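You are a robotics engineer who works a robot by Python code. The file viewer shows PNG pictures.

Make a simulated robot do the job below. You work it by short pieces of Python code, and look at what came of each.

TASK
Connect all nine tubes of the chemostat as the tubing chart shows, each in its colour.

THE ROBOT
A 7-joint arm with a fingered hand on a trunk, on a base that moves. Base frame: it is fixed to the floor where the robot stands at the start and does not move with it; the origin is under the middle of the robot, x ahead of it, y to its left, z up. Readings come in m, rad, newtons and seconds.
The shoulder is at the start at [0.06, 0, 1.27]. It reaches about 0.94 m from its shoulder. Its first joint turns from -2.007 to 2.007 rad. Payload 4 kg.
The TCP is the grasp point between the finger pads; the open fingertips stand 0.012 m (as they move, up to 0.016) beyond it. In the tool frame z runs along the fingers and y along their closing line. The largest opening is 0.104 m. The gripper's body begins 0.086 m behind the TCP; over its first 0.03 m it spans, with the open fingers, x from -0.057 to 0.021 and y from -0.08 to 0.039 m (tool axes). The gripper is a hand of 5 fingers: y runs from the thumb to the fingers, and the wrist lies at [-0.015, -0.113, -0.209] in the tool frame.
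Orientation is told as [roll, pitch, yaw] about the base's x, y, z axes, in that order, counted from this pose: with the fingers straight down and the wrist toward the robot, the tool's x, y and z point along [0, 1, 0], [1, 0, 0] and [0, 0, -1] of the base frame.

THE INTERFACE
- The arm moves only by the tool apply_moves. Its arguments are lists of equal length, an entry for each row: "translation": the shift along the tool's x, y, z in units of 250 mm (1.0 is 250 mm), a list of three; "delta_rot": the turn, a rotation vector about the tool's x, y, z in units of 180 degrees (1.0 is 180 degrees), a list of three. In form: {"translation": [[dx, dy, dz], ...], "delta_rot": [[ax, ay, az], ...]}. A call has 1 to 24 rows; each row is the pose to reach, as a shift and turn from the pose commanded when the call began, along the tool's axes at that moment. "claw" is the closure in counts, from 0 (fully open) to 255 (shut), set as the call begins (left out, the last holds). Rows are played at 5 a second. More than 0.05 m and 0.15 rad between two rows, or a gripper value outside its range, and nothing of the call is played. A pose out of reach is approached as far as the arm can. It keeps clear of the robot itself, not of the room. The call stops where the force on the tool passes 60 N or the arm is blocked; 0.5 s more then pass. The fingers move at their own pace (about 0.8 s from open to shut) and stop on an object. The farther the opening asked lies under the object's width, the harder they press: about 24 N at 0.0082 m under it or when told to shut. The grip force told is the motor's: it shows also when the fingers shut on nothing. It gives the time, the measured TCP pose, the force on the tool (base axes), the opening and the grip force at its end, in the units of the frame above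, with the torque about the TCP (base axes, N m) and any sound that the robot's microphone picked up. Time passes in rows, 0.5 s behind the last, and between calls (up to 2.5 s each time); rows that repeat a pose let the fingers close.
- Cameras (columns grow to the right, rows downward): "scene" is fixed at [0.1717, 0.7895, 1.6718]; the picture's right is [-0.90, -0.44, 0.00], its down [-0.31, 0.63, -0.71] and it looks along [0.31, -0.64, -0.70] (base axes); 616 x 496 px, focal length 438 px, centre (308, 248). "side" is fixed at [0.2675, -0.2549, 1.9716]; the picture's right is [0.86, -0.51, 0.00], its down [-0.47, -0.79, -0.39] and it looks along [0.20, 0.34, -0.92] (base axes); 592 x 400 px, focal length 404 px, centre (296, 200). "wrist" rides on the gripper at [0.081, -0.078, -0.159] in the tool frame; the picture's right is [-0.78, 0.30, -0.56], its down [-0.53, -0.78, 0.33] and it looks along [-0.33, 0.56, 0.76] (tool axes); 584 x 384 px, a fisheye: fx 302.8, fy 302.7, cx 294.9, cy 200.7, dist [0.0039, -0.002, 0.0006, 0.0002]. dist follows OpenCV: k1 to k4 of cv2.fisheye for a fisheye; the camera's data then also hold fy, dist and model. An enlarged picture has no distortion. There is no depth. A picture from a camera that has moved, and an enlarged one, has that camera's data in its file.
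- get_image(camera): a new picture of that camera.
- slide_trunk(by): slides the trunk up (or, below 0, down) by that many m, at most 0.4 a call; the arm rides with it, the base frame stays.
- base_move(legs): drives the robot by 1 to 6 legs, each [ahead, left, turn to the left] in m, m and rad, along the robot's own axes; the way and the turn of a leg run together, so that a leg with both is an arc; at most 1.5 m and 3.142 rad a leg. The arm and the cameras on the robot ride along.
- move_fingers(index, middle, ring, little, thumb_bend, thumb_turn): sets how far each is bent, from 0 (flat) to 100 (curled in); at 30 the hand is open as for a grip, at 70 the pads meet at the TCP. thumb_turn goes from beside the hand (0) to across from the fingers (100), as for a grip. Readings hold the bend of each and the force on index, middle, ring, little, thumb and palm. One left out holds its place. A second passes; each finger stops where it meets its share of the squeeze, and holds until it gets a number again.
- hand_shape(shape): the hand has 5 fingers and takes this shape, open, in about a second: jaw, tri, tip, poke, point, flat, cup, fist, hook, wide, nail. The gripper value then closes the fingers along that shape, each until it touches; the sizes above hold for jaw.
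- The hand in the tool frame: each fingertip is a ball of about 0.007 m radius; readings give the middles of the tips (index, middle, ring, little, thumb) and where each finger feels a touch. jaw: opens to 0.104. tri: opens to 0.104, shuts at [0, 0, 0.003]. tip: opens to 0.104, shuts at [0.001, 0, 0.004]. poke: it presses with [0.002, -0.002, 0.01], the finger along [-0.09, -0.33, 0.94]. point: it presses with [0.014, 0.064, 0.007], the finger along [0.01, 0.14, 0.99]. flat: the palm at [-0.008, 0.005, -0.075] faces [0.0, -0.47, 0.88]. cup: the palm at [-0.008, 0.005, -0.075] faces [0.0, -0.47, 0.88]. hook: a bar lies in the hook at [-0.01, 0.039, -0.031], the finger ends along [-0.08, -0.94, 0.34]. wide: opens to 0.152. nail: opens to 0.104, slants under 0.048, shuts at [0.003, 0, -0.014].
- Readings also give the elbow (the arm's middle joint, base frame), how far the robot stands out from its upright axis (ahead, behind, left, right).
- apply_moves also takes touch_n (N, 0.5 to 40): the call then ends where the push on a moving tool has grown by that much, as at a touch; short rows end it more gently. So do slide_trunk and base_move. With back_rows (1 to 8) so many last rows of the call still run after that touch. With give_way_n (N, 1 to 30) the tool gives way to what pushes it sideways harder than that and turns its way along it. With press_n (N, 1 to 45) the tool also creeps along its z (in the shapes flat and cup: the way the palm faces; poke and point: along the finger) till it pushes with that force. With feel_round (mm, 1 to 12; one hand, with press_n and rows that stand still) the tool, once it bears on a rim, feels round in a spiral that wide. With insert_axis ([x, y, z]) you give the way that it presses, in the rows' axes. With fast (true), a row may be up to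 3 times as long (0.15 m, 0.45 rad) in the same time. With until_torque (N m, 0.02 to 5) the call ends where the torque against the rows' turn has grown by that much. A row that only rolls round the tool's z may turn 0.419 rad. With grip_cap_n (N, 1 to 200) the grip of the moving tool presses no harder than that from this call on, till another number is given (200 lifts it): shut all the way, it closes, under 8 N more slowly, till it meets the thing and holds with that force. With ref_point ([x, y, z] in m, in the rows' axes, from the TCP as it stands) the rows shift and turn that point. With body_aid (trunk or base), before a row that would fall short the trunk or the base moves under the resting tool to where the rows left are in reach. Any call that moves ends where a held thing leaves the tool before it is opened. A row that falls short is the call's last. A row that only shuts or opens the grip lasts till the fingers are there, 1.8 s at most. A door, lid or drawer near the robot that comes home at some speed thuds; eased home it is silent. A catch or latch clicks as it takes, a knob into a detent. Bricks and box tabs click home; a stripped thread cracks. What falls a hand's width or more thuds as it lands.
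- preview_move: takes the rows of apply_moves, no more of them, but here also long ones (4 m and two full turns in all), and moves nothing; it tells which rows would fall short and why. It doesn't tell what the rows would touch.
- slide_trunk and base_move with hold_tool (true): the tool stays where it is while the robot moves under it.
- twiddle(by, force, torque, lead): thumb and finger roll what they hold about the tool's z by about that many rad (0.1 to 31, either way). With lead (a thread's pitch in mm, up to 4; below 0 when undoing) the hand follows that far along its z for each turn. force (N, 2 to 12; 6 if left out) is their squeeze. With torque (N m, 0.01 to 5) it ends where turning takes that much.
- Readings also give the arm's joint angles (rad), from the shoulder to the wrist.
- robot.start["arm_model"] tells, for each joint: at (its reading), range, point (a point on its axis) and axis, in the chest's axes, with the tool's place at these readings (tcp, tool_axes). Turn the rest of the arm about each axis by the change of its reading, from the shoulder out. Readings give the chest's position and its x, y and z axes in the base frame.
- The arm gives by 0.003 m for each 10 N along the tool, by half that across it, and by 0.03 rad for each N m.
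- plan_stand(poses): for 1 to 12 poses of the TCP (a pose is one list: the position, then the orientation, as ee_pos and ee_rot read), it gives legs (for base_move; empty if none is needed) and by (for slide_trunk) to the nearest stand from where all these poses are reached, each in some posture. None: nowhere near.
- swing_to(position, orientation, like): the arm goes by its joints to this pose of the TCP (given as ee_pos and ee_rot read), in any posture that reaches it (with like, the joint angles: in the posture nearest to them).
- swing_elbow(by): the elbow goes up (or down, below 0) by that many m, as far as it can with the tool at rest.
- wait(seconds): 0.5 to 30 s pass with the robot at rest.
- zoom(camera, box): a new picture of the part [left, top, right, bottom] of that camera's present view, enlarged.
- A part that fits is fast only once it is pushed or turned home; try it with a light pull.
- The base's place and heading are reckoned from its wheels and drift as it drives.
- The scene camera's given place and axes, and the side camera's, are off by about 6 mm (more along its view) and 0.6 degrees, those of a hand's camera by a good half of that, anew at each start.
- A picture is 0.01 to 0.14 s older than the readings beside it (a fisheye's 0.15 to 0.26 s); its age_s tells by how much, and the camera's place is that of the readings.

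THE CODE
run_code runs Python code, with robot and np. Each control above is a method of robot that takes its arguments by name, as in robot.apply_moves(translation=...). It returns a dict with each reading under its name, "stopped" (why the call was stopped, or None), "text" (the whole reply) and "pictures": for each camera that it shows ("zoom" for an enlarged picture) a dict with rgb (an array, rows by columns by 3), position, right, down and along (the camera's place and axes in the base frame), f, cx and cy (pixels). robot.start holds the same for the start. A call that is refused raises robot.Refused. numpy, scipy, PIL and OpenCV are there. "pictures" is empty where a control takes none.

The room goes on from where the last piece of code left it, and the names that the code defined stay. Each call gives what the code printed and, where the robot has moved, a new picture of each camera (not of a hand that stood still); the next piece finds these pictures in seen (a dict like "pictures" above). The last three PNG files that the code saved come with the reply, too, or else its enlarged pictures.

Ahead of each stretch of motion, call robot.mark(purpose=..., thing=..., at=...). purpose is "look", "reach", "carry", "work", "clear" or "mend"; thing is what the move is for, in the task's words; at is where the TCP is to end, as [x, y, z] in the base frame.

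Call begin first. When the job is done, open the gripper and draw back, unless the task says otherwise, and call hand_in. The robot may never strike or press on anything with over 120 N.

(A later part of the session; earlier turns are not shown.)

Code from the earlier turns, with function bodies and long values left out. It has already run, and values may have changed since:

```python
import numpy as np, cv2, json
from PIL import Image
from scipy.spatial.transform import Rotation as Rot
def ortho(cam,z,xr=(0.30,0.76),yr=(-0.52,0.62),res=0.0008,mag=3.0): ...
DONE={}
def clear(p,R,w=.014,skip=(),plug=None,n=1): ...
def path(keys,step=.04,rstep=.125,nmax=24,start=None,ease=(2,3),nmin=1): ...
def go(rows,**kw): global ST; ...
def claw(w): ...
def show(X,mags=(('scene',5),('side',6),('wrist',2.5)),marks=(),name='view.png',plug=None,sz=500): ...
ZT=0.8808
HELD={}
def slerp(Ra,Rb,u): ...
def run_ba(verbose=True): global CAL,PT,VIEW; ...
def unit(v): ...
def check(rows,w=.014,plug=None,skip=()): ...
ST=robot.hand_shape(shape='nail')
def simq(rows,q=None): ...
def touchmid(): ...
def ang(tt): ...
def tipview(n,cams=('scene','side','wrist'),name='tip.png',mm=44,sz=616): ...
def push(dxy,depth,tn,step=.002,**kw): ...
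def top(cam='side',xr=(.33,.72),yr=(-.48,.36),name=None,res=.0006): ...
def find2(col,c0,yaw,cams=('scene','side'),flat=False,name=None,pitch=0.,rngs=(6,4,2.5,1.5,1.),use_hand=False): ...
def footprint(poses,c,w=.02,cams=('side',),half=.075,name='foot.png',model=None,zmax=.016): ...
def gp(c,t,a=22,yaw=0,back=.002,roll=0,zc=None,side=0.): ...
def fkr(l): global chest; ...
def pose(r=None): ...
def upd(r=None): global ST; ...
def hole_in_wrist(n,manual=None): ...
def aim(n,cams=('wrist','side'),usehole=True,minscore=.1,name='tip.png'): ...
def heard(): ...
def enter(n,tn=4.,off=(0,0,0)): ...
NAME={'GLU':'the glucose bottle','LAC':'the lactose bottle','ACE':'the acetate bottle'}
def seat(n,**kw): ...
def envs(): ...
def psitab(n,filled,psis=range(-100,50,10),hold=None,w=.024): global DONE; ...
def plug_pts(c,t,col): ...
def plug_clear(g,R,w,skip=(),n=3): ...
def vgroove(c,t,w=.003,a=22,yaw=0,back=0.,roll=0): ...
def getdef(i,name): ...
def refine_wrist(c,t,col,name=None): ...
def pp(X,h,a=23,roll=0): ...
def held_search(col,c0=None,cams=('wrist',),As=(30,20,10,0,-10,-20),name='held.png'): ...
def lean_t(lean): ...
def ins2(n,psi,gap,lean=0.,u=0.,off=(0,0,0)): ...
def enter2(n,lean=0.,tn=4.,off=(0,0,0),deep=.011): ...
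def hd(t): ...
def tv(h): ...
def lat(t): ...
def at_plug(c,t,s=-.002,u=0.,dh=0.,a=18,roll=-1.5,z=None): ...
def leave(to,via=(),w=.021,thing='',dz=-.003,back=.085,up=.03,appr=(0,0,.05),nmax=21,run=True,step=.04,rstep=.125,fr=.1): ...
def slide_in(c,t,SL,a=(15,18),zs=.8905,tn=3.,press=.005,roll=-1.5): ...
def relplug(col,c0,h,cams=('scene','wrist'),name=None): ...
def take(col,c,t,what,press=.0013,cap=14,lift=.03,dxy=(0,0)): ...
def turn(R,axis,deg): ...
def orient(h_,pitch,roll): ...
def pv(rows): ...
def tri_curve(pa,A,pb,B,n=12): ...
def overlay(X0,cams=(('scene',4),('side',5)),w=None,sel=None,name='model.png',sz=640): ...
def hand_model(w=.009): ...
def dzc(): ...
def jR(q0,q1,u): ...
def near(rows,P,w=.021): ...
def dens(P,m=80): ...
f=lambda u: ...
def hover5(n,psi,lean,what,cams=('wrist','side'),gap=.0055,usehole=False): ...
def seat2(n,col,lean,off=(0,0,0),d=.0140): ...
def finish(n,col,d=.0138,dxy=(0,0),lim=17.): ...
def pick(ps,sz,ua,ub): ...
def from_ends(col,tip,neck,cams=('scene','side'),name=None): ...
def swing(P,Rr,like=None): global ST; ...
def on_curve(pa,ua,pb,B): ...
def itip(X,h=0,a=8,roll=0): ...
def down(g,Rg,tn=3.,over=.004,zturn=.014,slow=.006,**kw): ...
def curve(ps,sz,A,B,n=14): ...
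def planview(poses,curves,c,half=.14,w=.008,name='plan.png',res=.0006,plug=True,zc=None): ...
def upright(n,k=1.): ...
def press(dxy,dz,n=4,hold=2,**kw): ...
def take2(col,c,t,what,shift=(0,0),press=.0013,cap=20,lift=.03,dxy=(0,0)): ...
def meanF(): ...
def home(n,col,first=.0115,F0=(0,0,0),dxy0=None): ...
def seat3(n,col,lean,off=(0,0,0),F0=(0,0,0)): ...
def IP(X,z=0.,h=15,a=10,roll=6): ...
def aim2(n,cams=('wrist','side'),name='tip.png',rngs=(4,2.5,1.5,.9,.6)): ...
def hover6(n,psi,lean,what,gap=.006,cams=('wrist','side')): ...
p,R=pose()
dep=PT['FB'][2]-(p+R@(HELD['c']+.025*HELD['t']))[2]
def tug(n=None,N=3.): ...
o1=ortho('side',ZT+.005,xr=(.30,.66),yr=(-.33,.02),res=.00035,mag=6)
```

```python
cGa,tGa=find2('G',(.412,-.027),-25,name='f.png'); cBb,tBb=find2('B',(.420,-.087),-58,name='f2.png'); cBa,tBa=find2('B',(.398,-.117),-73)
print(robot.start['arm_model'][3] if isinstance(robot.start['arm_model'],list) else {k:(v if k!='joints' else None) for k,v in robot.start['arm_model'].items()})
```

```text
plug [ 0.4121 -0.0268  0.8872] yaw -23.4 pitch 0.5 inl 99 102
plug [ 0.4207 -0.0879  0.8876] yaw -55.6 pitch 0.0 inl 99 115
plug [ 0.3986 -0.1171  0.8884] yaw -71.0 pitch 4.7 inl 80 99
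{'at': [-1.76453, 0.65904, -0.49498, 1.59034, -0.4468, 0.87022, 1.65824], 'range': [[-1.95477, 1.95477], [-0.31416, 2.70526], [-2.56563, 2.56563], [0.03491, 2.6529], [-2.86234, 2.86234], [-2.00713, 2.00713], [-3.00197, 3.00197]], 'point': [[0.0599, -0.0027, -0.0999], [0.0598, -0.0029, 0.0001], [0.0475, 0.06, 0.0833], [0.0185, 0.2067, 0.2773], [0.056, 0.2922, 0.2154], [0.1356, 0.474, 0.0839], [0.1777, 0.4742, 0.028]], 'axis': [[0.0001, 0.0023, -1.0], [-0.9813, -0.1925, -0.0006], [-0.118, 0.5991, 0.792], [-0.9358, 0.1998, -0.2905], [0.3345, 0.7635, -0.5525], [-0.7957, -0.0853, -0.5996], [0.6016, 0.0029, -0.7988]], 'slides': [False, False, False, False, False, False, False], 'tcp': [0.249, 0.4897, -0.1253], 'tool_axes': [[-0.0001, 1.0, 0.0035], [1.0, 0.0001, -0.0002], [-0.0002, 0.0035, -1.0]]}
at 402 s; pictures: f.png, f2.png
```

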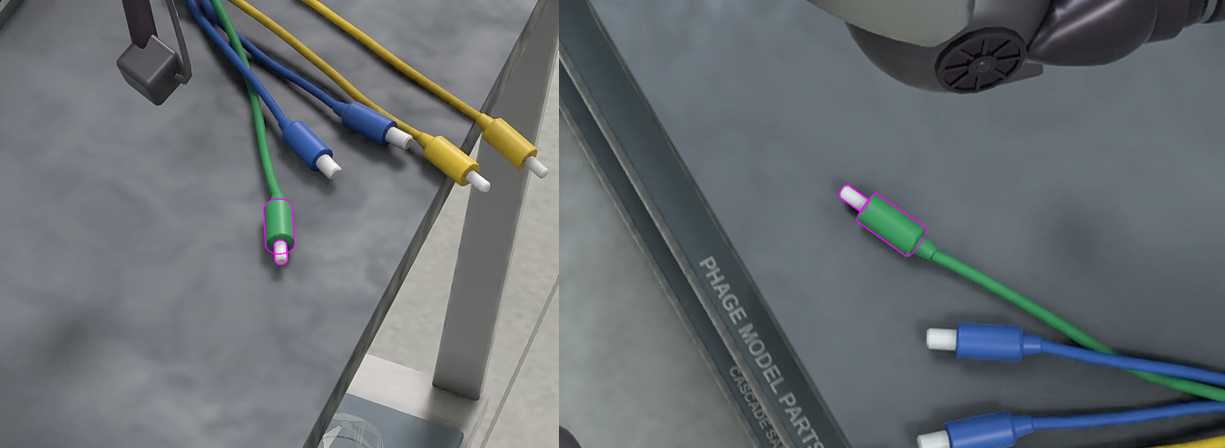

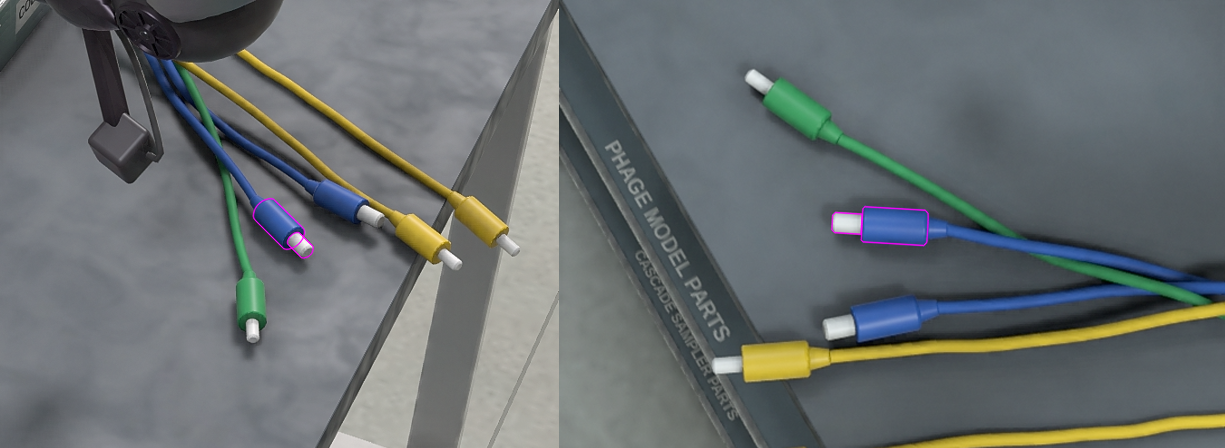

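```python
kw=dict(h=-25,a=14,roll=8.5)
A0=cGa-.020*lat(tGa)-.002*tGa; g0,R0_=IP(A0,.016,**kw)
p,R=pose(); p1=p+[0,0,-.0035]; d=unit(np.r_[R[:2,2],0]); Ry=Rot.from_rotvec([0,0,np.radians(52)]).as_matrix()@R; Ry=slerp(Ry,R0_,.2)
mid=(np.array([.515,-.02,1.055]),Ry)
keys=[(p1-d*.028+[0,0,.006],R),(p1-d*.075+[-.015,0,.035],slerp(R,Ry,.12)),mid]
rows=[(p1,R),(p1,R)]+path(keys,step=.034,rstep=.12,start=(p1,R),ease=(5,1))
print([clear(*r,.021)[:3] for r in rows[2:]]); qs,_=simq(rows); print(qs[::3].round(2))
ok=check(rows[3:],w=.021)
rows2=path([(np.array([.42,-.045,1.01]),slerp(Ry,R0_,.6)),(g0+[0,0,.045],R0_),(g0,R0_)],step=.036,rstep=.12,ease=(1,3),start=mid); qs2,_=simq(rows2,qs[-1]); print(qs2[::2].round(2))
```

```text
[(0.0046, 'plugFB', 'ttip'), (0.0068, 'colA', 'iDIP'), (0.0124, 'colA', 'iDIP'), (0.0217, 'colA', 'iDIP'), (0.0314, 'colA', 'iDIP'), (0.0409, 'colA', 'iDIP'), (0.0553, 'colA', 'iDIP'), (0.0716, 'colA', 'iDIP'), (0.088, 'colA', 'itip'), (0.1034, 'colA', 'itip'), (0.1109, 'colA', 'itip')]
[[-0.48  0.97 -0.59  1.93  0.35 -0.9  -1.15]
 [-0.52  0.94 -0.59  1.97  0.37 -0.91 -1.17]
 [-0.58  0.77 -0.58  2.16  0.25 -0.94 -1.14]
 [-0.38  0.58 -0.57  2.33 -0.42 -1.07 -0.9 ]
 [-0.19  0.53 -0.6   2.34 -0.95 -1.23 -0.71]]
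rows 10 steps [0.025 0.119] least 0 (0.0068, 'colA', 'iDIP') end (0.1109, 'colA', 'itip') forearm (0.131, 'colA') qend [-0.19  0.53 -0.6   2.34 -0.95 -1.23 -0.71] ik 0.0
   ['every row is in reach']
[[-0.19  0.51 -0.6   2.35 -0.96 -1.19 -0.65]
 [-0.2   0.43 -0.61  2.39 -1.02 -1.03 -0.42]
 [-0.2   0.37 -0.62  2.4  -1.13 -0.89 -0.16]
 [-0.18  0.34 -0.62  2.39 -1.28 -0.79  0.15]
 [-0.15  0.34 -0.63  2.37 -1.47 -0.75  0.48]
 [-0.12  0.38 -0.66  2.35 -1.65 -0.78  0.77]
 [-0.06  0.49 -0.68  2.33 -1.73 -0.85  0.97]
 [ 0.01  0.65 -0.64  2.31 -1.66 -0.9   0.94]]
at 402 s; pictures: scene, wrist, side
```

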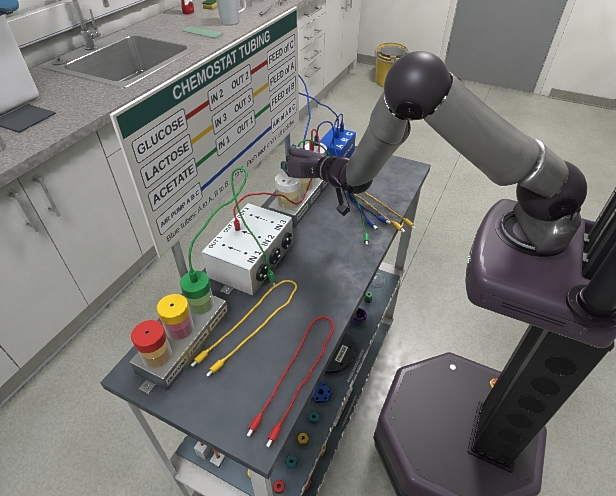

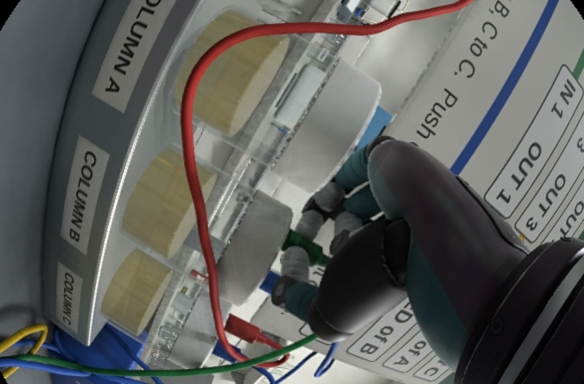

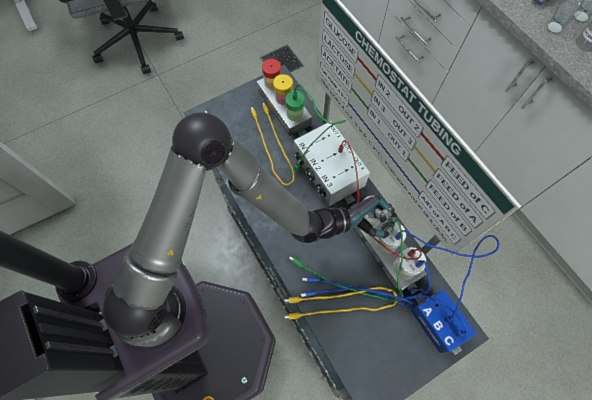

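```python
robot.mark(purpose='clear',thing='green tube end in FEED of column B',at=mid[0].tolist()); go(rows,claw=claw(.021))
p,R=pose(); rows=path([(np.array([.42,-.045,1.01]),slerp(R,R0_,.6)),(g0+[0,0,.045],R0_),(g0,R0_)],step=.036,rstep=.12,ease=(1,3)); rows+=[rows[-1]]
if check(rows,w=.03):
    robot.mark(purpose='reach',thing='free green tube end, to rake it aside',at=g0.tolist()); go(rows,claw=0)
    p,R=pose(); print(p+R@np.array(ST['fingertips'][0]),A0)
    c_,t_=find2('G',cGa,hd(tGa),cams=('scene','wrist'),name=None)
    ps=show(A0+[.01,-.03,0],mags=(('scene',5),('side',5),('wrist',2)),sz=480)
```

```text
t 405.2 stop None pos [0.5161, -0.0209, 1.0582] F [0.0, 0.5, -0.4] T [0.0, 0.04, -0.03] w 0.0224 grip 0.1 ff [0.0, 0.0, 0.0, 0.1, 0.0, 0.1]
  q [-0.187, 0.527, -0.607, 2.339, -0.958, -1.236, -0.696] elbow [0.2322, 0.0319, 1.4786] trunk [-0.755, 0.235] tips [0.0021, 0.018, -0.0134] [0.0037, -0.0194, -0.0146]
  > joints allow a turn about the tool's z of: [6.283, -4.014]
  > stops so far: 1
  off [ 0.4203 -0.9801  3.0504] [ 0.36 -0.17  0.16]
rows 17 steps [0.023 0.117] least 15 (0.0391, 'table', 'iDIP') end (0.0391, 'table', 'iDIP') forearm (0.197, 'table') qend [ 0.02  0.69 -0.63  2.3  -1.62 -0.91  0.91] ik 0.0
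   ['every row is in reach']
t 409.1 stop None pos [0.342, -0.0603, 0.9163] F [0.4, -0.6, 1.0] T [0.02, -0.02, 0.02] w 0.0918 grip 0.0 ff [0.0, 0.1, 0.0, 0.0, 0.0, 0.0]
  q [0.019, 0.691, -0.621, 2.306, -1.611, -0.908, 0.897] elbow [0.2838, -0.0033, 1.445] trunk [-0.755, 0.235] tips [-0.0005, 0.058, 0.0022] [-0.0001, -0.0595, 0.0014]
  > joints allow a turn about the tool's z of: [4.712, -5.236]
  > stops so far: 1
  off [-0.8803  0.9964 -1.4301] [ 0.16  0.01 -0.11]
[ 0.3935 -0.037   0.9052] [ 0.3945 -0.0366  0.8871]
plug [ 0.4117 -0.026   0.8878] yaw -23.5 pitch 0.6 inl 99 102
at 412 s; pictures: scene, wrist, side, view.png
```

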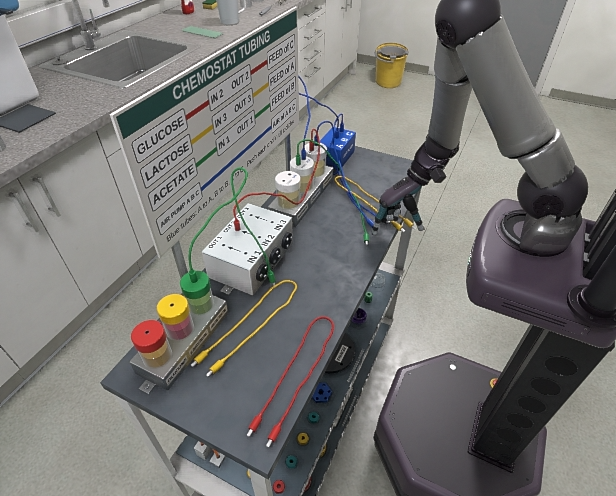

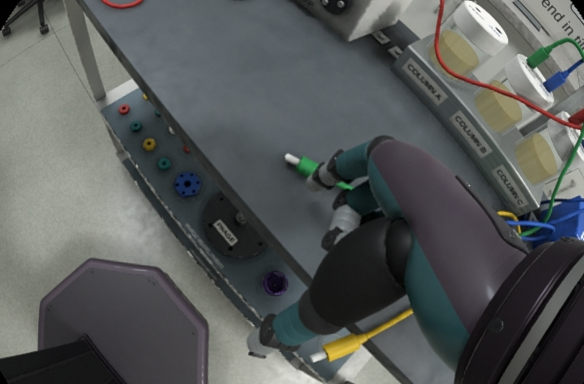

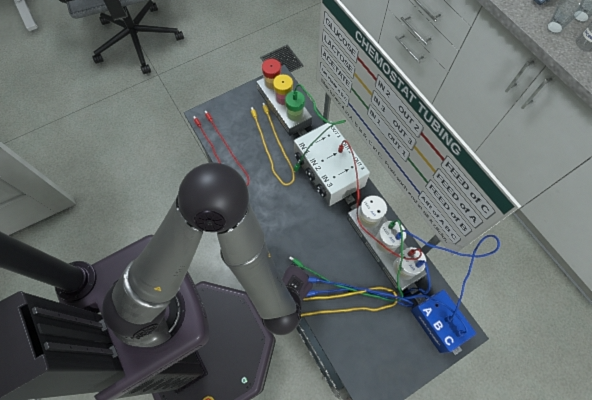

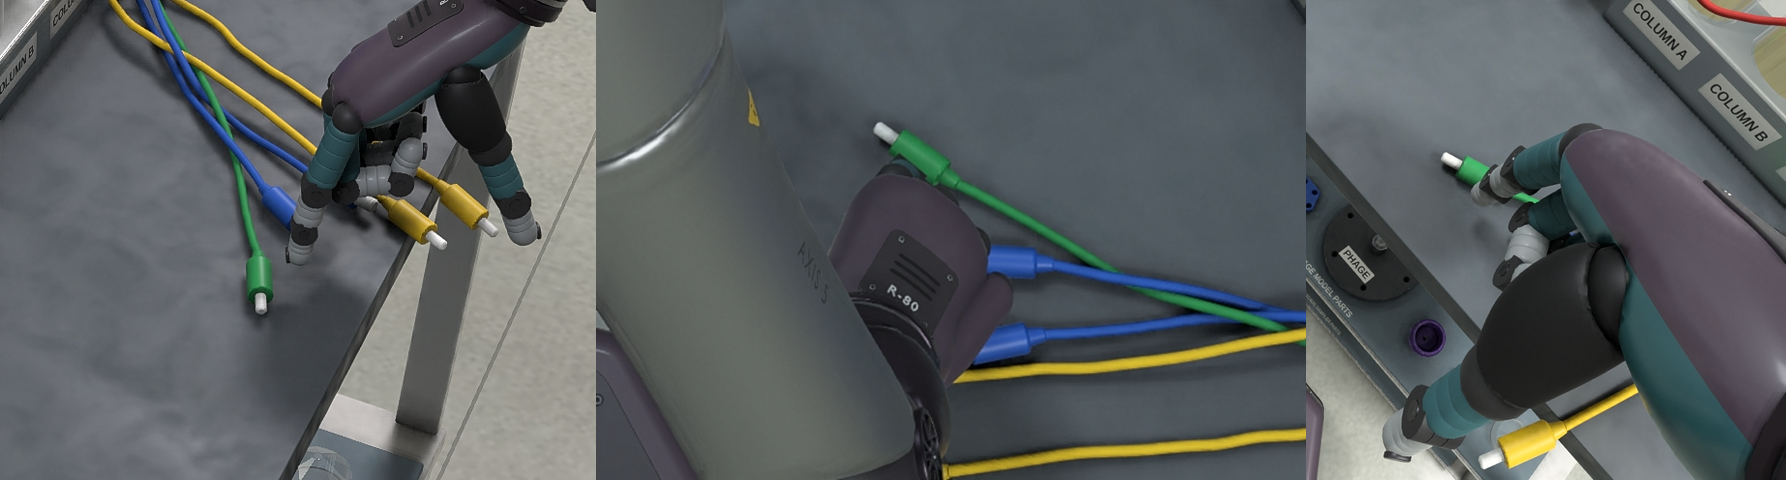

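```python
piv=np.array([.485,-.155,0]); v=(A0-.002*tGa-piv)[:2]; r0=np.linalg.norm(v); a0=np.degrees(np.arctan2(v[0],v[1])); print(r0,a0)
arc=[piv+(r0-.005*u)*tv(a0+(-3-a0)*u) for u in(.04,.12,.23,.36,.5,.64,.78,.9,.97,1)]
rows=[IP(A0,.008,**kw),IP(A0,.002,**kw)]+[IP(x,0,h=-25+8*i/9,a=14,roll=8.5) for i,x in enumerate(arc)]
B0=cBb-.0185*lat(tBb)-.001*tBb; e=arc[-1]; e[2]=B0[2]
rows+=[IP(e+(B0-e)*u,z,h=-17-23*u,a=14,roll=8.5) for u,z in((.05,.006),(.2,.017),(.42,.025),(.66,.026),(.86,.023),(.97,.019),(1,.017),(1,.017))]
print(arc[-1],B0)
if check(rows,w=.05):
    robot.mark(purpose='work',thing='rake the green leg away from the blue tube end',at=rows[-1][0].tolist()); go(rows)
    ps=show(np.array([.44,-.07,.89]),mags=(('scene',5),('side',5),('wrist',2)),sz=480)
```

```text
0.1470544170686457 -37.583299008600704
[ 0.4776 -0.0131  0.8876] [ 0.4111 -0.1037  0.8876]
rows 20 steps [0.03  0.096] least 2 (0.0216, 'table', 'iDIP') end (0.0386, 'table', 'iDIP') forearm (0.174, 'table') qend [ 0.16  0.82 -0.66  2.   -1.92 -1.11  0.89] ik 0.0001
   ['every row is in reach']
t 417.9 stop None pos [0.3694, -0.1424, 0.9181] F [0.4, -0.2, 0.2] T [-0.02, 0.0, -0.01] w 0.0918 grip 0.1 ff [0.0, 0.0, 0.0, 0.0, 0.1, 0.0]
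  q [0.176, 0.806, -0.644, 2.004, -1.927, -1.089, 0.892] elbow [0.3113, -0.0454, 1.4149] trunk [-0.755, 0.235] tips [-0.0005, 0.058, 0.0022] [-0.0001, -0.0595, 0.0014]
  > joints allow a turn about the tool's z of: [1.222, -4.712]
  > stops so far: 1
  off [ 1.7112 -0.8681 -0.9112] [-0.24 -0.08 -0.03]
at 418 s; pictures: scene, wrist, side, view.png
```

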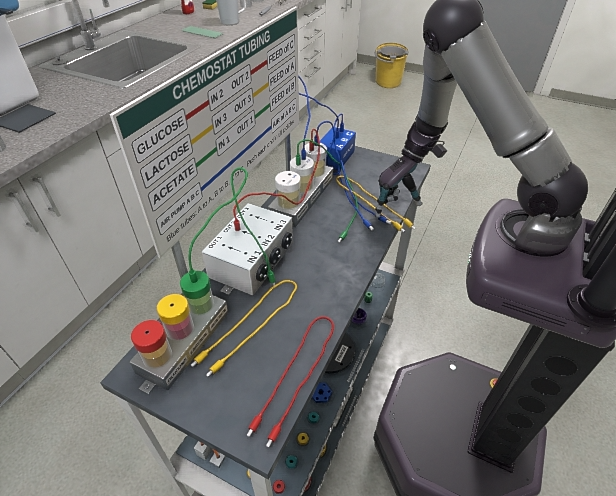

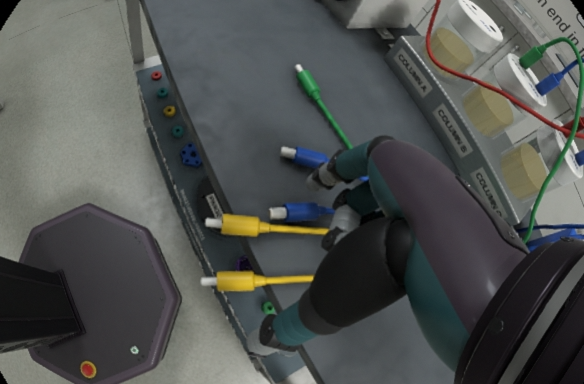

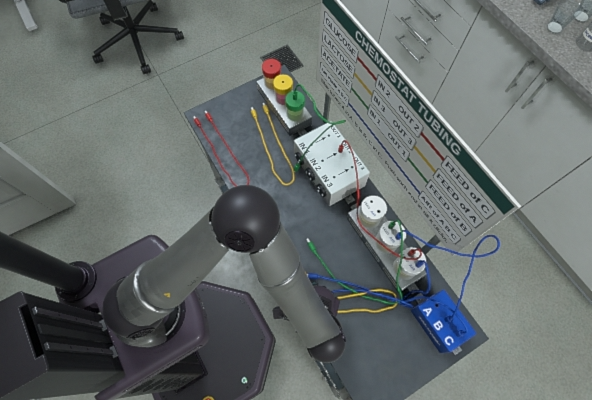

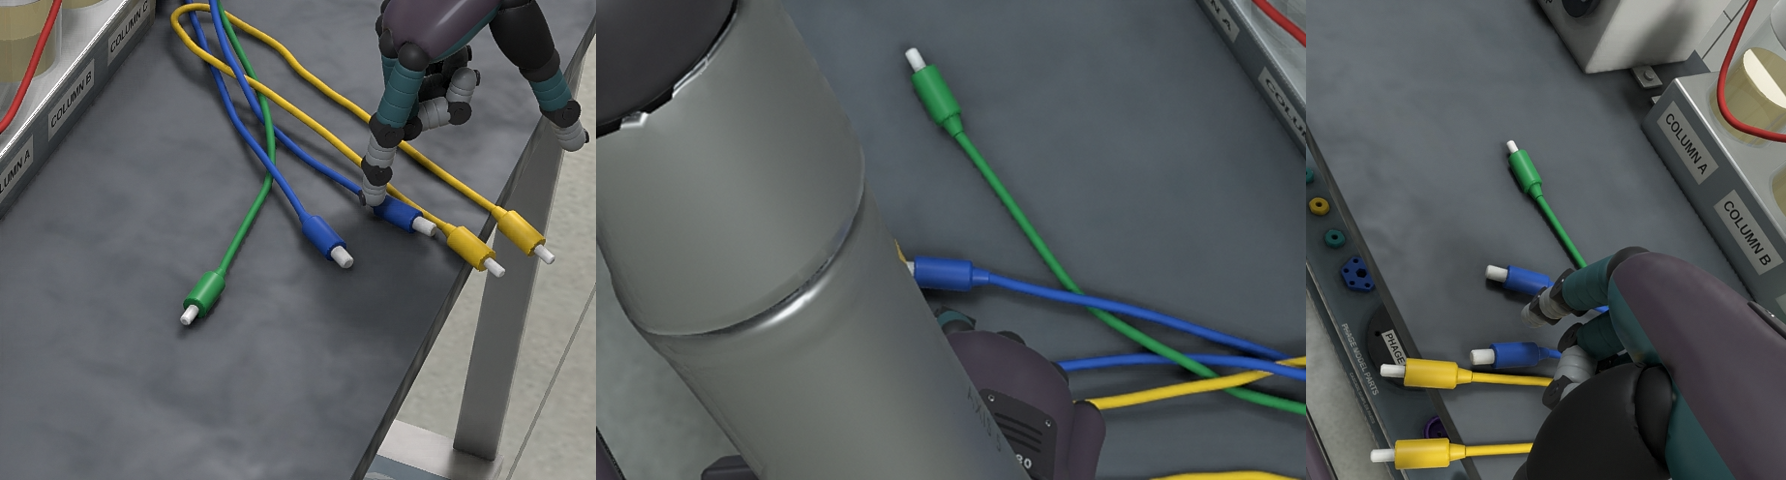

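```python
cBb,tBb=find2('B',(.428,-.075),-52,cams=('scene','side','wrist'),name='f2.png',rngs=(10,6,4,2.5,1.5,1)); cBa,tBa=find2('B',(.398,-.117),-73,cams=('scene','wrist')); cGa,tGa=find2('G',(.485,-.01),-3,rngs=(10,6,4,2.5,1.5,1))
print((cBa-cBb)@lat(tBb),(cBa-cBb)@tBb)
G=[gp(cBb,tBb,a=22,yaw=y,back=.002,roll=-1.5) for y in(0,-8,8)]
footprint(G,cBb,w=.021,cams=('scene',),half=.07)
```

```text
plug [ 0.4288 -0.0808  0.8877] yaw -54.1 pitch 0.0 inl 158 178
plug [ 0.3982 -0.1185  0.8886] yaw -70.8 pitch 4.6 inl 107 121
plug [ 0.4702 -0.0083  0.8869] yaw 2.5 pitch 0.6 inl 89 97
-0.048496559341000084 0.0025823996790512887
at 426 s; pictures: f2.png, foot.png
```

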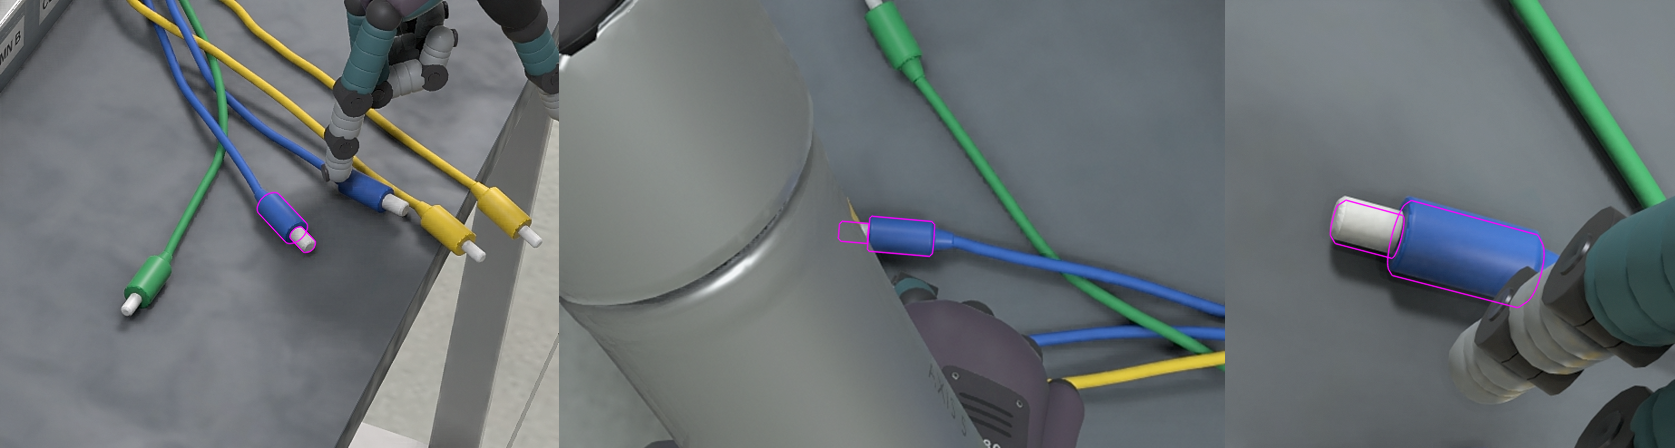

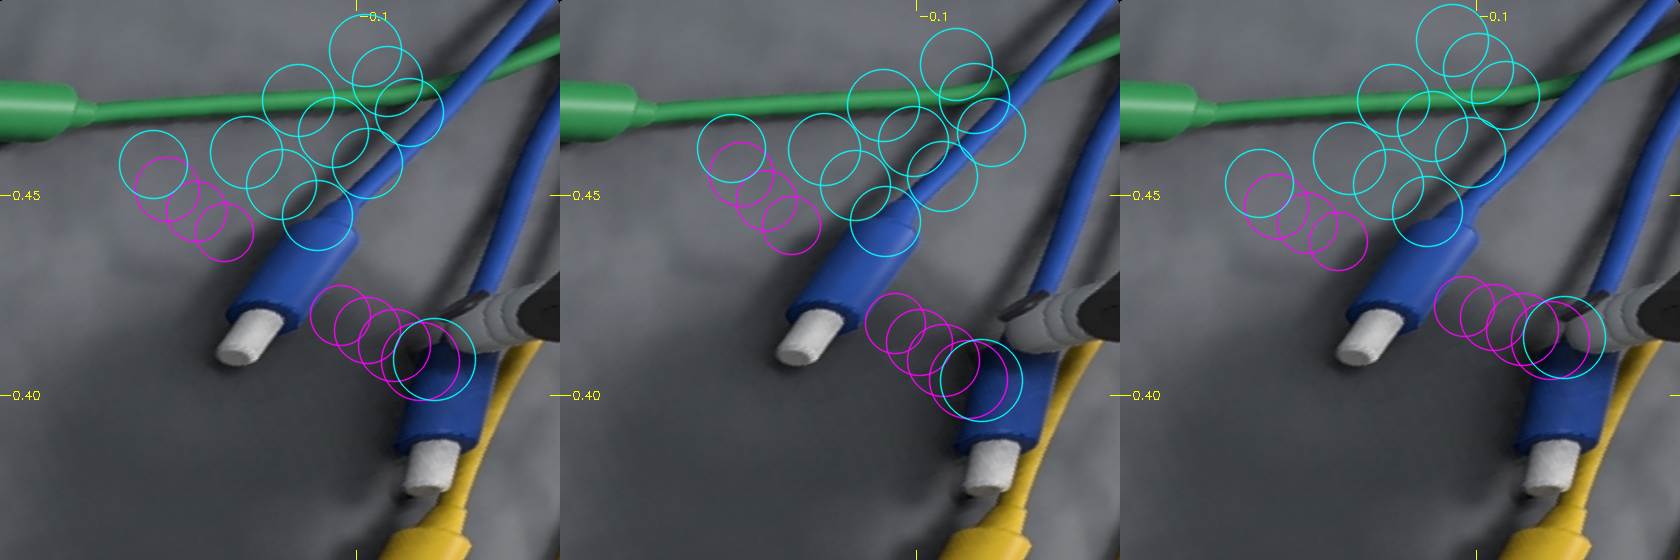

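```python
lb=lat(tBb); B0=cBb-.021*lb-.002*tBb; k2=dict(h=-44,a=14,roll=8.5)
rows=[IP(B0-.002*lb,.010,**k2),IP(B0,.003,**k2)]+[IP(B0+lb*s,0,**k2) for s in(.005,.012,.018,.022)]+[IP(B0+lb*.020,.006,**k2),IP(B0+lb*.020,.017,h=-46,a=15,roll=7),IP(B0+lb*.028,.026,h=-48,a=16,roll=6)]
if check(rows,w=.05):
    robot.mark(purpose='work',thing='rake the blue tube end away from its twin',at=rows[-1][0].tolist()); go(rows)
    cBb,tBb=find2('B',cBb+.012*lb,-46,cams=('scene','wrist'),name='f2.png',rngs=(10,6,4,2.5,1.5,1)); print((cBa-cBb)@lat(tBb),(cBa-cBb)@tBb)
    G=[gp(cBb,tBb,a=22,yaw=y,back=.002,roll=-1.5) for y in(0,6,12)]
    footprint(G,cBb,w=.021,cams=('scene',),half=.07)
```

```text
rows 9 steps [0.011 0.071] least 2 (0.0216, 'table', 'iDIP') end (0.0473, 'table', 'iDIP') forearm (0.174, 'table') qend [ 0.13  0.84 -0.62  1.9  -1.98 -1.18  0.93] ik 0.0001
   ['every row is in reach']
t 431.4 stop None pos [0.3947, -0.1192, 0.9249] F [-0.5, 0.1, 1.2] T [-0.01, -0.02, 0.01] w 0.0918 grip 0.1 ff [0.0, 0.0, 0.1, 0.0, 0.0, 0.1]
  q [0.145, 0.829, -0.606, 1.908, -1.988, -1.176, 0.929] elbow [0.316, -0.0362, 1.4113] trunk [-0.755, 0.235] tips [-0.0005, 0.058, 0.0022] [-0.0001, -0.0595, 0.0014]
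  > joints allow a turn about the tool's z of: [1.745, -4.712]
  > stops so far: 1
  off [-1.1147  0.6293 -0.1116] [0.33 0.1  0.01]
plug [ 0.437  -0.0721  0.8879] yaw -43.0 pitch 0.1 inl 115 127
-0.060057675199073325 -0.007446676657403572
at 434 s; pictures: scene, wrist, side, f2.png, foot.png
```

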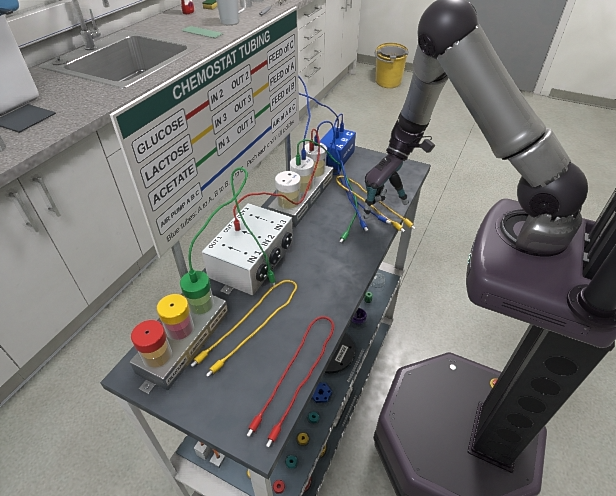

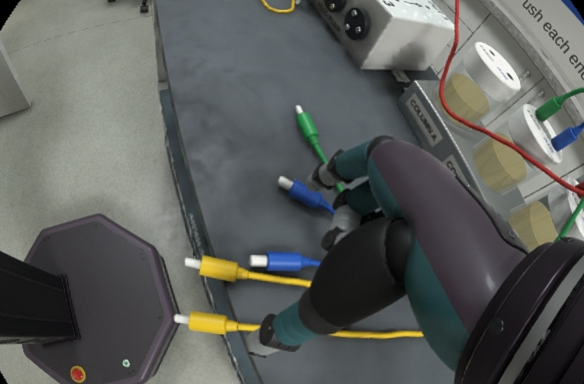

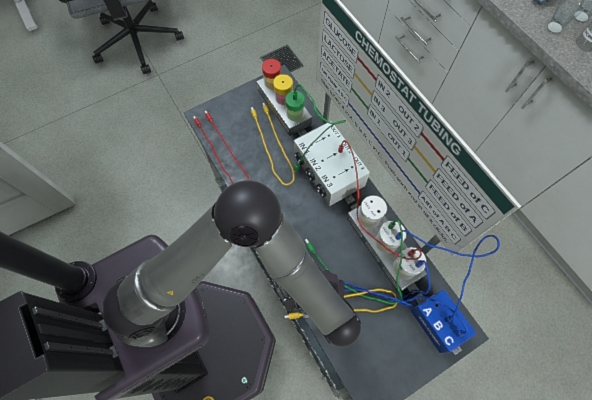

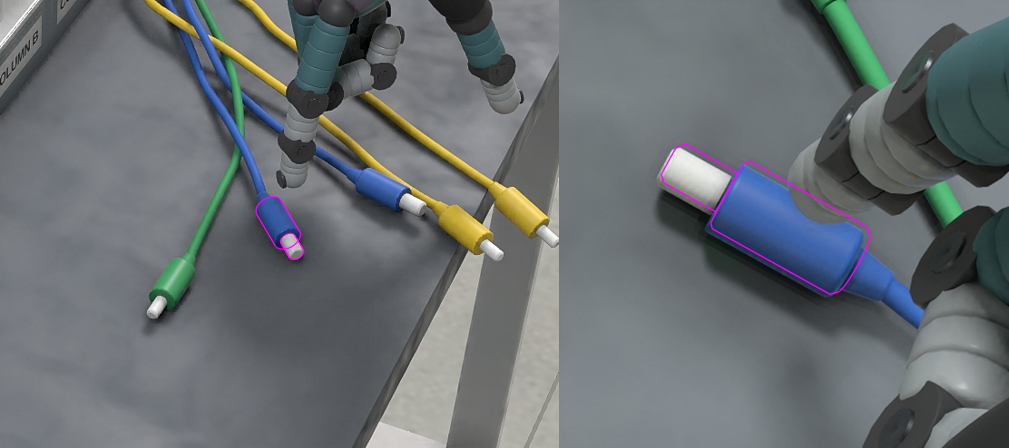

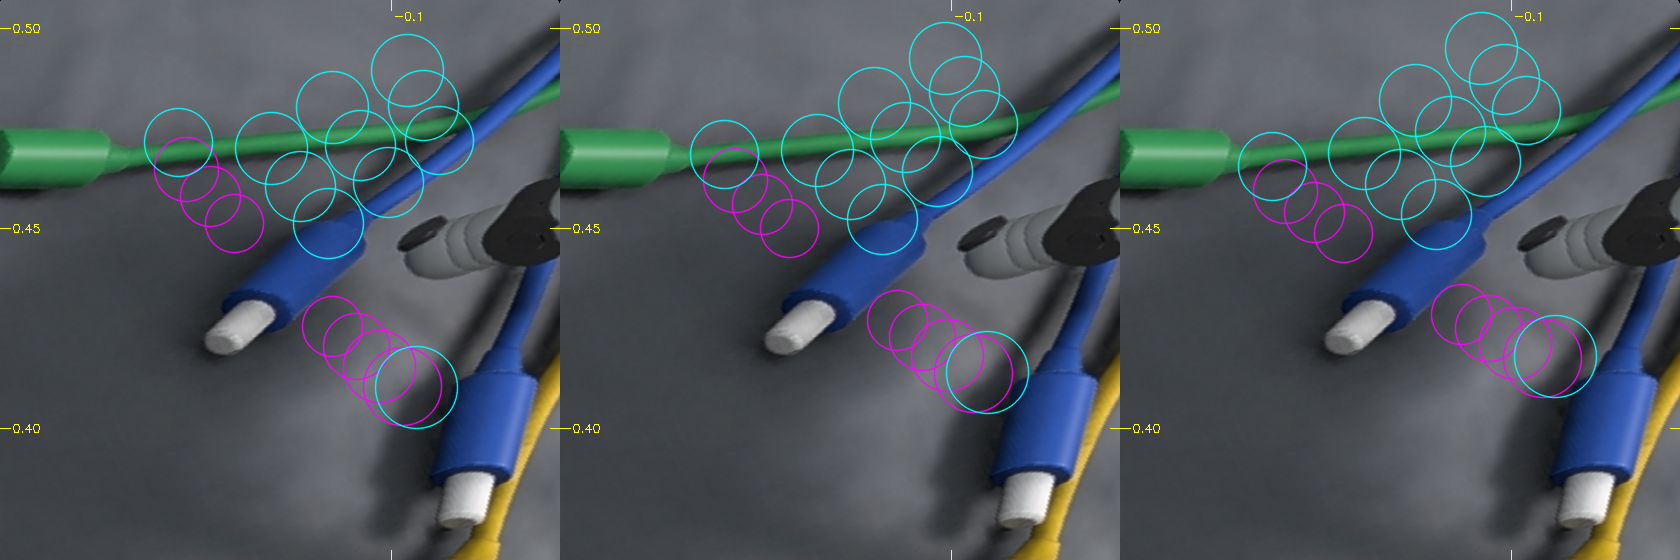

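```python
def over(g,Rg,what,w=.021,up=.02,nmin=6):
    hov=g+[0,0,up]; p,R=pose(); rows=path([(np.r_[(.3*p+.7*g)[:2],max(p[2]-.004,hov[2]+.008)],slerp(R,Rg,.7)),(hov,Rg)],step=.018,rstep=.075,ease=(1,2),nmin=nmin); rows+=[rows[-1]]
    if check(rows,w=w): robot.mark(purpose='reach',thing=what,at=g.tolist()); go(rows,claw=claw(w)); return True
g,Rg=gp(cBb,tBb,a=23,yaw=12,back=.002,roll=-1.5)
if over(g,Rg,'blue tube end for AIR A'): cBb,tBb=relplug('B',cBb,hd(tBb),name='f.png')
```

```text
rows 7 steps [0.016 0.052] least 5 (0.0198, 'table', 'ttip') end (0.0198, 'table', 'ttip') forearm (0.118, 'colC') qend [ 0.15  1.   -0.49  1.72 -1.95 -1.31  0.96] ik 0.0001
   ['every row is in reach']
t 437.7 stop None pos [0.4364, -0.0699, 0.894] F [0.2, 0.3, -0.2] T [0.03, -0.01, 0.04] w 0.0207 grip 0.0 ff [0.0, 0.0, 0.0, 0.0, 0.0, 0.1]
  q [0.155, 0.993, -0.476, 1.728, -1.958, -1.292, 0.958] elbow [0.3492, -0.0453, 1.3679] trunk [-0.755, 0.235] tips [0.003, 0.0168, -0.0139] [0.0036, -0.0171, -0.0161]
  > joints allow a turn about the tool's z of: [1.92, -4.712]
  > stops so far: 1
  off [ 0.2251  0.2749 -0.2145] [-0.3  -0.07  0.19]
plug [ 0.437  -0.0721  0.8878] yaw -43.2 pitch -0.2 inl 124 130
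wrist says [-0.5  0.8  0.2] heading -42.7 inl 72 75
pinch vs plug: along -3.0 lat 1.1 up 20.3  dh -12.9
at 438 s; pictures: scene, wrist, side, f.png
```

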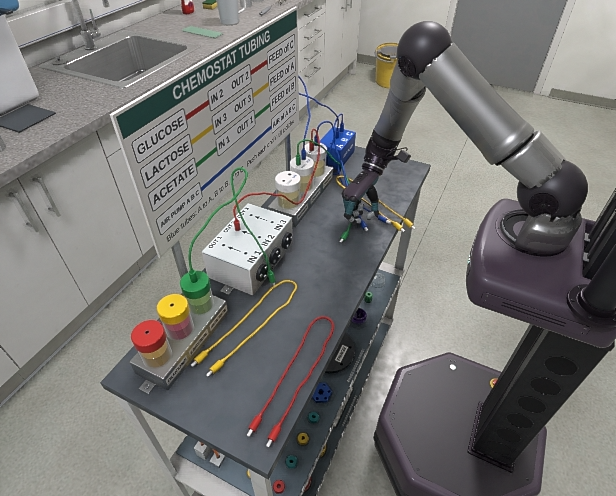

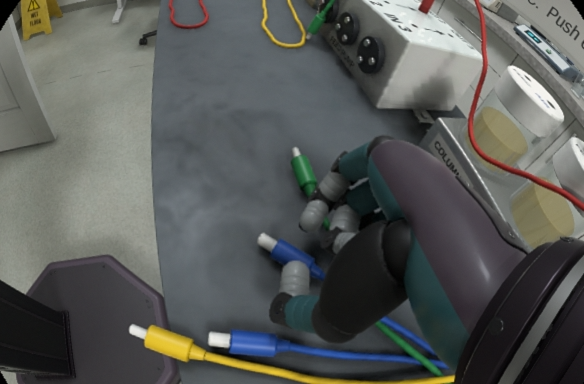

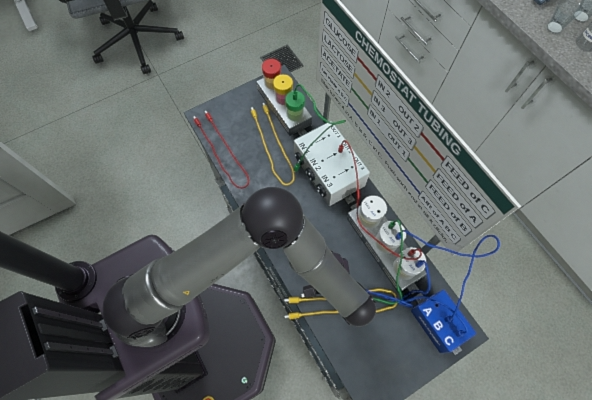

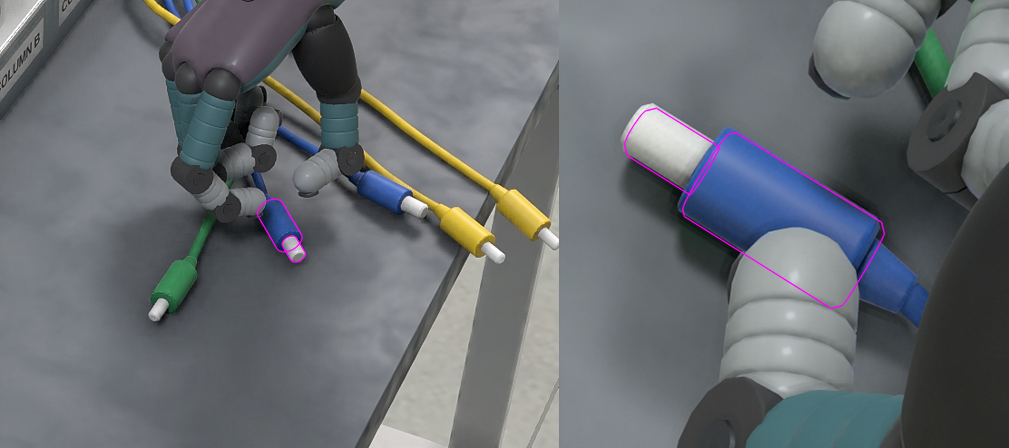

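```python
g,Rg=gp(cBb,tBb,a=23,yaw=12,back=.003,roll=-1.5)
r=down(g,Rg,zturn=.014); p,R=pose()
if p[2]<g[2]+.002 and max(ST['finger forces'][1:4])<.5: take2('B',cBb,tBb,'blue tube end for AIR A',press=.0016,lift=.025,dxy=(.004,.004))
```

```text
t 440.2 stop stopped in row 9: the force on the tool changed by as much as was asked; the commanded pose now lies on the row's line, as far along as the tool got pos [0.4357, -0.0713, 0.8731] F [0.0, -0.5, 1.8] T [-0.06, 0.0, 0.01] w 0.0207 grip 0.0 ff [0.0, 0.0, 0.1, 0.0, 3.0, 0.1]
  q [0.171, 1.04, -0.459, 1.716, -1.925, -1.271, 0.925] elbow [0.3557, -0.0525, 1.3555] trunk [-0.755, 0.235] tips [0.003, 0.0176, -0.0136] [0.0033, -0.0179, -0.0154]
  > touch: [-, -, -, -, [-0.0012, -0.0199, -0.0069]]
  > joints allow a turn about the tool's z of: [1.92, -4.712]
  > stops so far: 1
  > stopped in row 9: the force on the tool changed by as much as was asked; the commanded pose now lies on the row's line, as far along as the tool got
  off [-0.7525 -0.6196  3.4132] [ 0.33  0.16 -0.26]
t 441.9 stop None pos [0.436, -0.0695, 0.8734] F [-1.2, -0.2, 5.0] T [-0.1, -0.01, -0.04] w 0.0063 grip 19.9 ff [18.3, 0.0, 0.0, 0.0, 23.1, 0.0]
  q [0.171, 1.042, -0.459, 1.716, -1.923, -1.269, 0.923] elbow [0.3557, -0.0525, 1.3555] trunk [-0.755, 0.235] tips [0.0052, 0.0086, -0.0145] [0.0017, -0.0123, -0.0161]
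  > mean force: [-1.09, -0.56, 4.31]
  > touch: [[0.0057, 0.0051, -0.0141], -, -, -, [0.0016, -0.0096, -0.0123]]
  > joints allow a turn about the tool's z of: [1.92, -4.712]
  > stops so far: 1
  off [-0.2178  0.8818  1.0993] [-0.02  0.   -0.05]
t 443.6 stop None pos [0.4414, -0.066, 0.8962] F [-0.5, -0.3, -1.1] T [-0.02, 0.04, -0.01] w 0.0069 grip 9.2 ff [10.1, 0.0, 0.0, 0.0, 10.1, 0.1]
  q [0.148, 0.986, -0.475, 1.731, -1.944, -1.288, 0.963] elbow [0.3467, -0.0396, 1.3701] trunk [-0.755, 0.235] tips [0.0028, 0.0105, -0.0131] [0.0024, -0.0133, -0.0154]
  > touch: [[0.0044, 0.0051, -0.0143], -, -, -, [0.0025, -0.008, -0.0149]]
  > joints allow a turn about the tool's z of: [1.92, -4.712]
  > stops so far: 1
  off [ 0.4649  0.1383 -2.2243] [ 0.09 -0.06  0.11]
held [  4.4  -1.4 -12.8] a,side (np.float64(23.0), np.float64(-0.3)) pinch at -1.2 miss [ 0.3 -0.4 -0.6] inl 66 72 shift [[-0.0, 0.0]] | world tip [ 0.4205 -0.0537  0.9095] tilt [-47.   32.8]
at 444 s; pictures: scene, wrist, side, held.png
```

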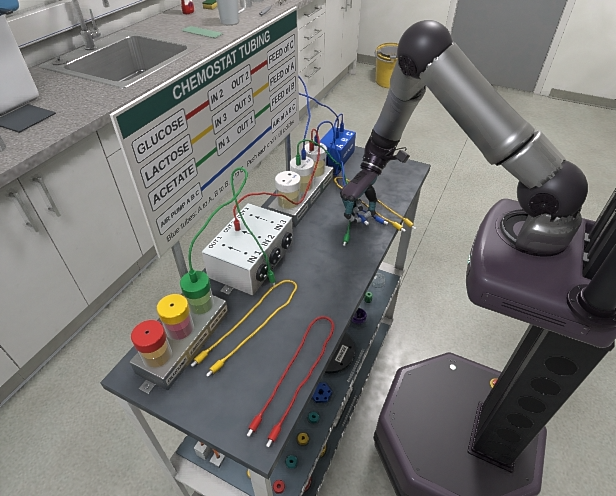

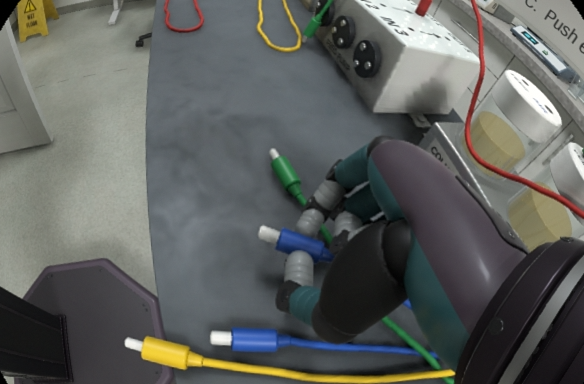

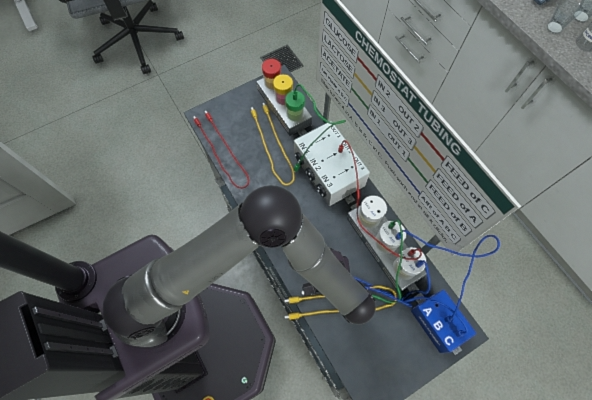

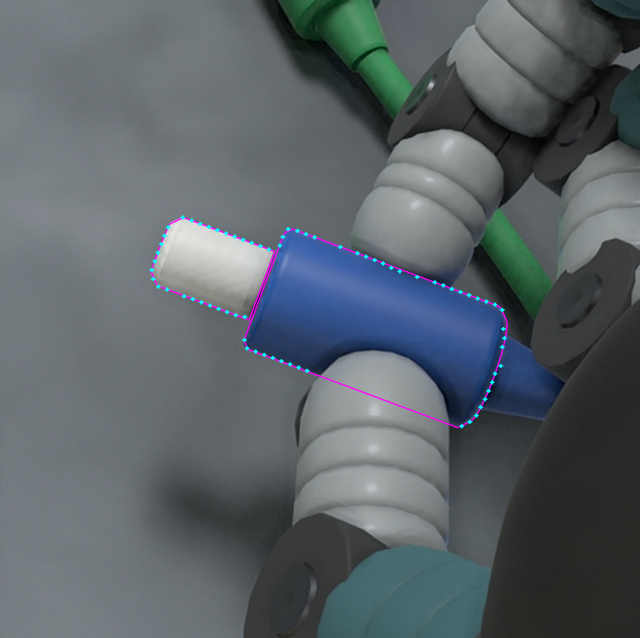

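```python
psitab('AA',list(DONE),psis=range(-80,30,10))
def carry(n,psi,vias,lean=3,gap=.013,psim=-8,step=.03,rstep=.125,appr=(.05,-.012,.02),run=False,what=''):
    "vias: (xyz, f); f below 1 goes toward the half-way heading psim, above 1 from there to the port's"
    p,R=pose(); pl=(HELD['c'],HELD['t']); h,Rh=ins2(n,psi,gap,lean); Rm=ins2(n,psim,gap,lean+3)[1]; d=np.array([np.cos(np.radians(psi)),np.sin(np.radians(psi)),0])
    O=lambda f: slerp(R,Rm,f) if f<=1 else slerp(Rm,Rh,f-1)
    keys=[(np.array(v,float),O(f)) for v,f in vias]+[(h-d*appr[0]+[appr[1],0,appr[2]],O(1.9)),(h,Rh)]
    rows=path(keys,step=step,rstep=rstep,ease=(2,3),nmax=23); rows+=[rows[-1]]
    ok=check(rows,w=.008,plug=pl); qs,_=simq(rows); print(qs[::3].round(2)); print([int(clear(*r,.008,plug=pl)[0]*1000) for r in rows])
    if ok and run: robot.mark(purpose='carry',thing=what,at=h.tolist()); go(rows)
    return rows
rows=carry('AA',-45,[((.485,-.02,.925),.2),((.55,.025,1.02),.8)],psim=-15)
print([r[0].round(3).tolist() for r in rows])
```

```text
AA ['PC', 'AC', 'FC', 'ACE', 'AB', 'PB', 'OUT2', 'FB'] -80:11 -70:17 -60:22 -50:18 -40:14 -30:10 -20:9 -10:2(plugFB/tIP) 0:-4(plugFB/tIP) 10:-8(plugFB/tIP) 20:-13(plugFB/tIP)
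rows 19 steps [0.028 0.119] least 17 (0.013, 'colA', 'ptip') end (0.013, 'colA', 'ptip') forearm (0.117, 'colC') qend [-0.44  0.75 -0.56  1.96 -0.06 -0.7  -0.85] ik 0.0001
   ['every row is in reach']
[[ 0.13  0.97 -0.47  1.74 -1.93 -1.26  0.95]
 [ 0.01  0.79 -0.44  1.89 -1.77 -1.05  0.72]
 [-0.07  0.62 -0.4   2.04 -1.52 -0.85  0.34]
 [-0.16  0.52 -0.38  2.15 -1.1  -0.75 -0.19]
 [-0.37  0.53 -0.47  2.18 -0.47 -0.72 -0.69]
 [-0.47  0.7  -0.57  2.02 -0.07 -0.71 -0.86]
 [-0.44  0.75 -0.56  1.96 -0.06 -0.7  -0.85]]
[25, 32, 43, 53, 59, 56, 59, 58, 56, 57, 61, 59, 49, 33, 22, 19, 15, 13, 13]
[[0.447, -0.06, 0.9], [0.458, -0.049, 0.908], [0.472, -0.035, 0.92], [0.484, -0.024, 0.932], [0.496, -0.014, 0.944], [0.506, -0.006, 0.957], [0.515, 0.001, 0.969], [0.524, 0.007, 0.982], [0.534, 0.011, 0.995], [0.545, 0.014, 1.008], [0.557, 0.013, 1.021], [0.57, 0.009, 1.033], [0.584, 0.0, 1.043], [0.601, -0.013, 1.05], [0.624, -0.03, 1.051], [0.641, -0.042, 1.047], [0.652, -0.051, 1.043], [0.657, -0.055, 1.041], [0.657, -0.055, 1.041]]
at 444 s; pictures: scene, wrist, side
```

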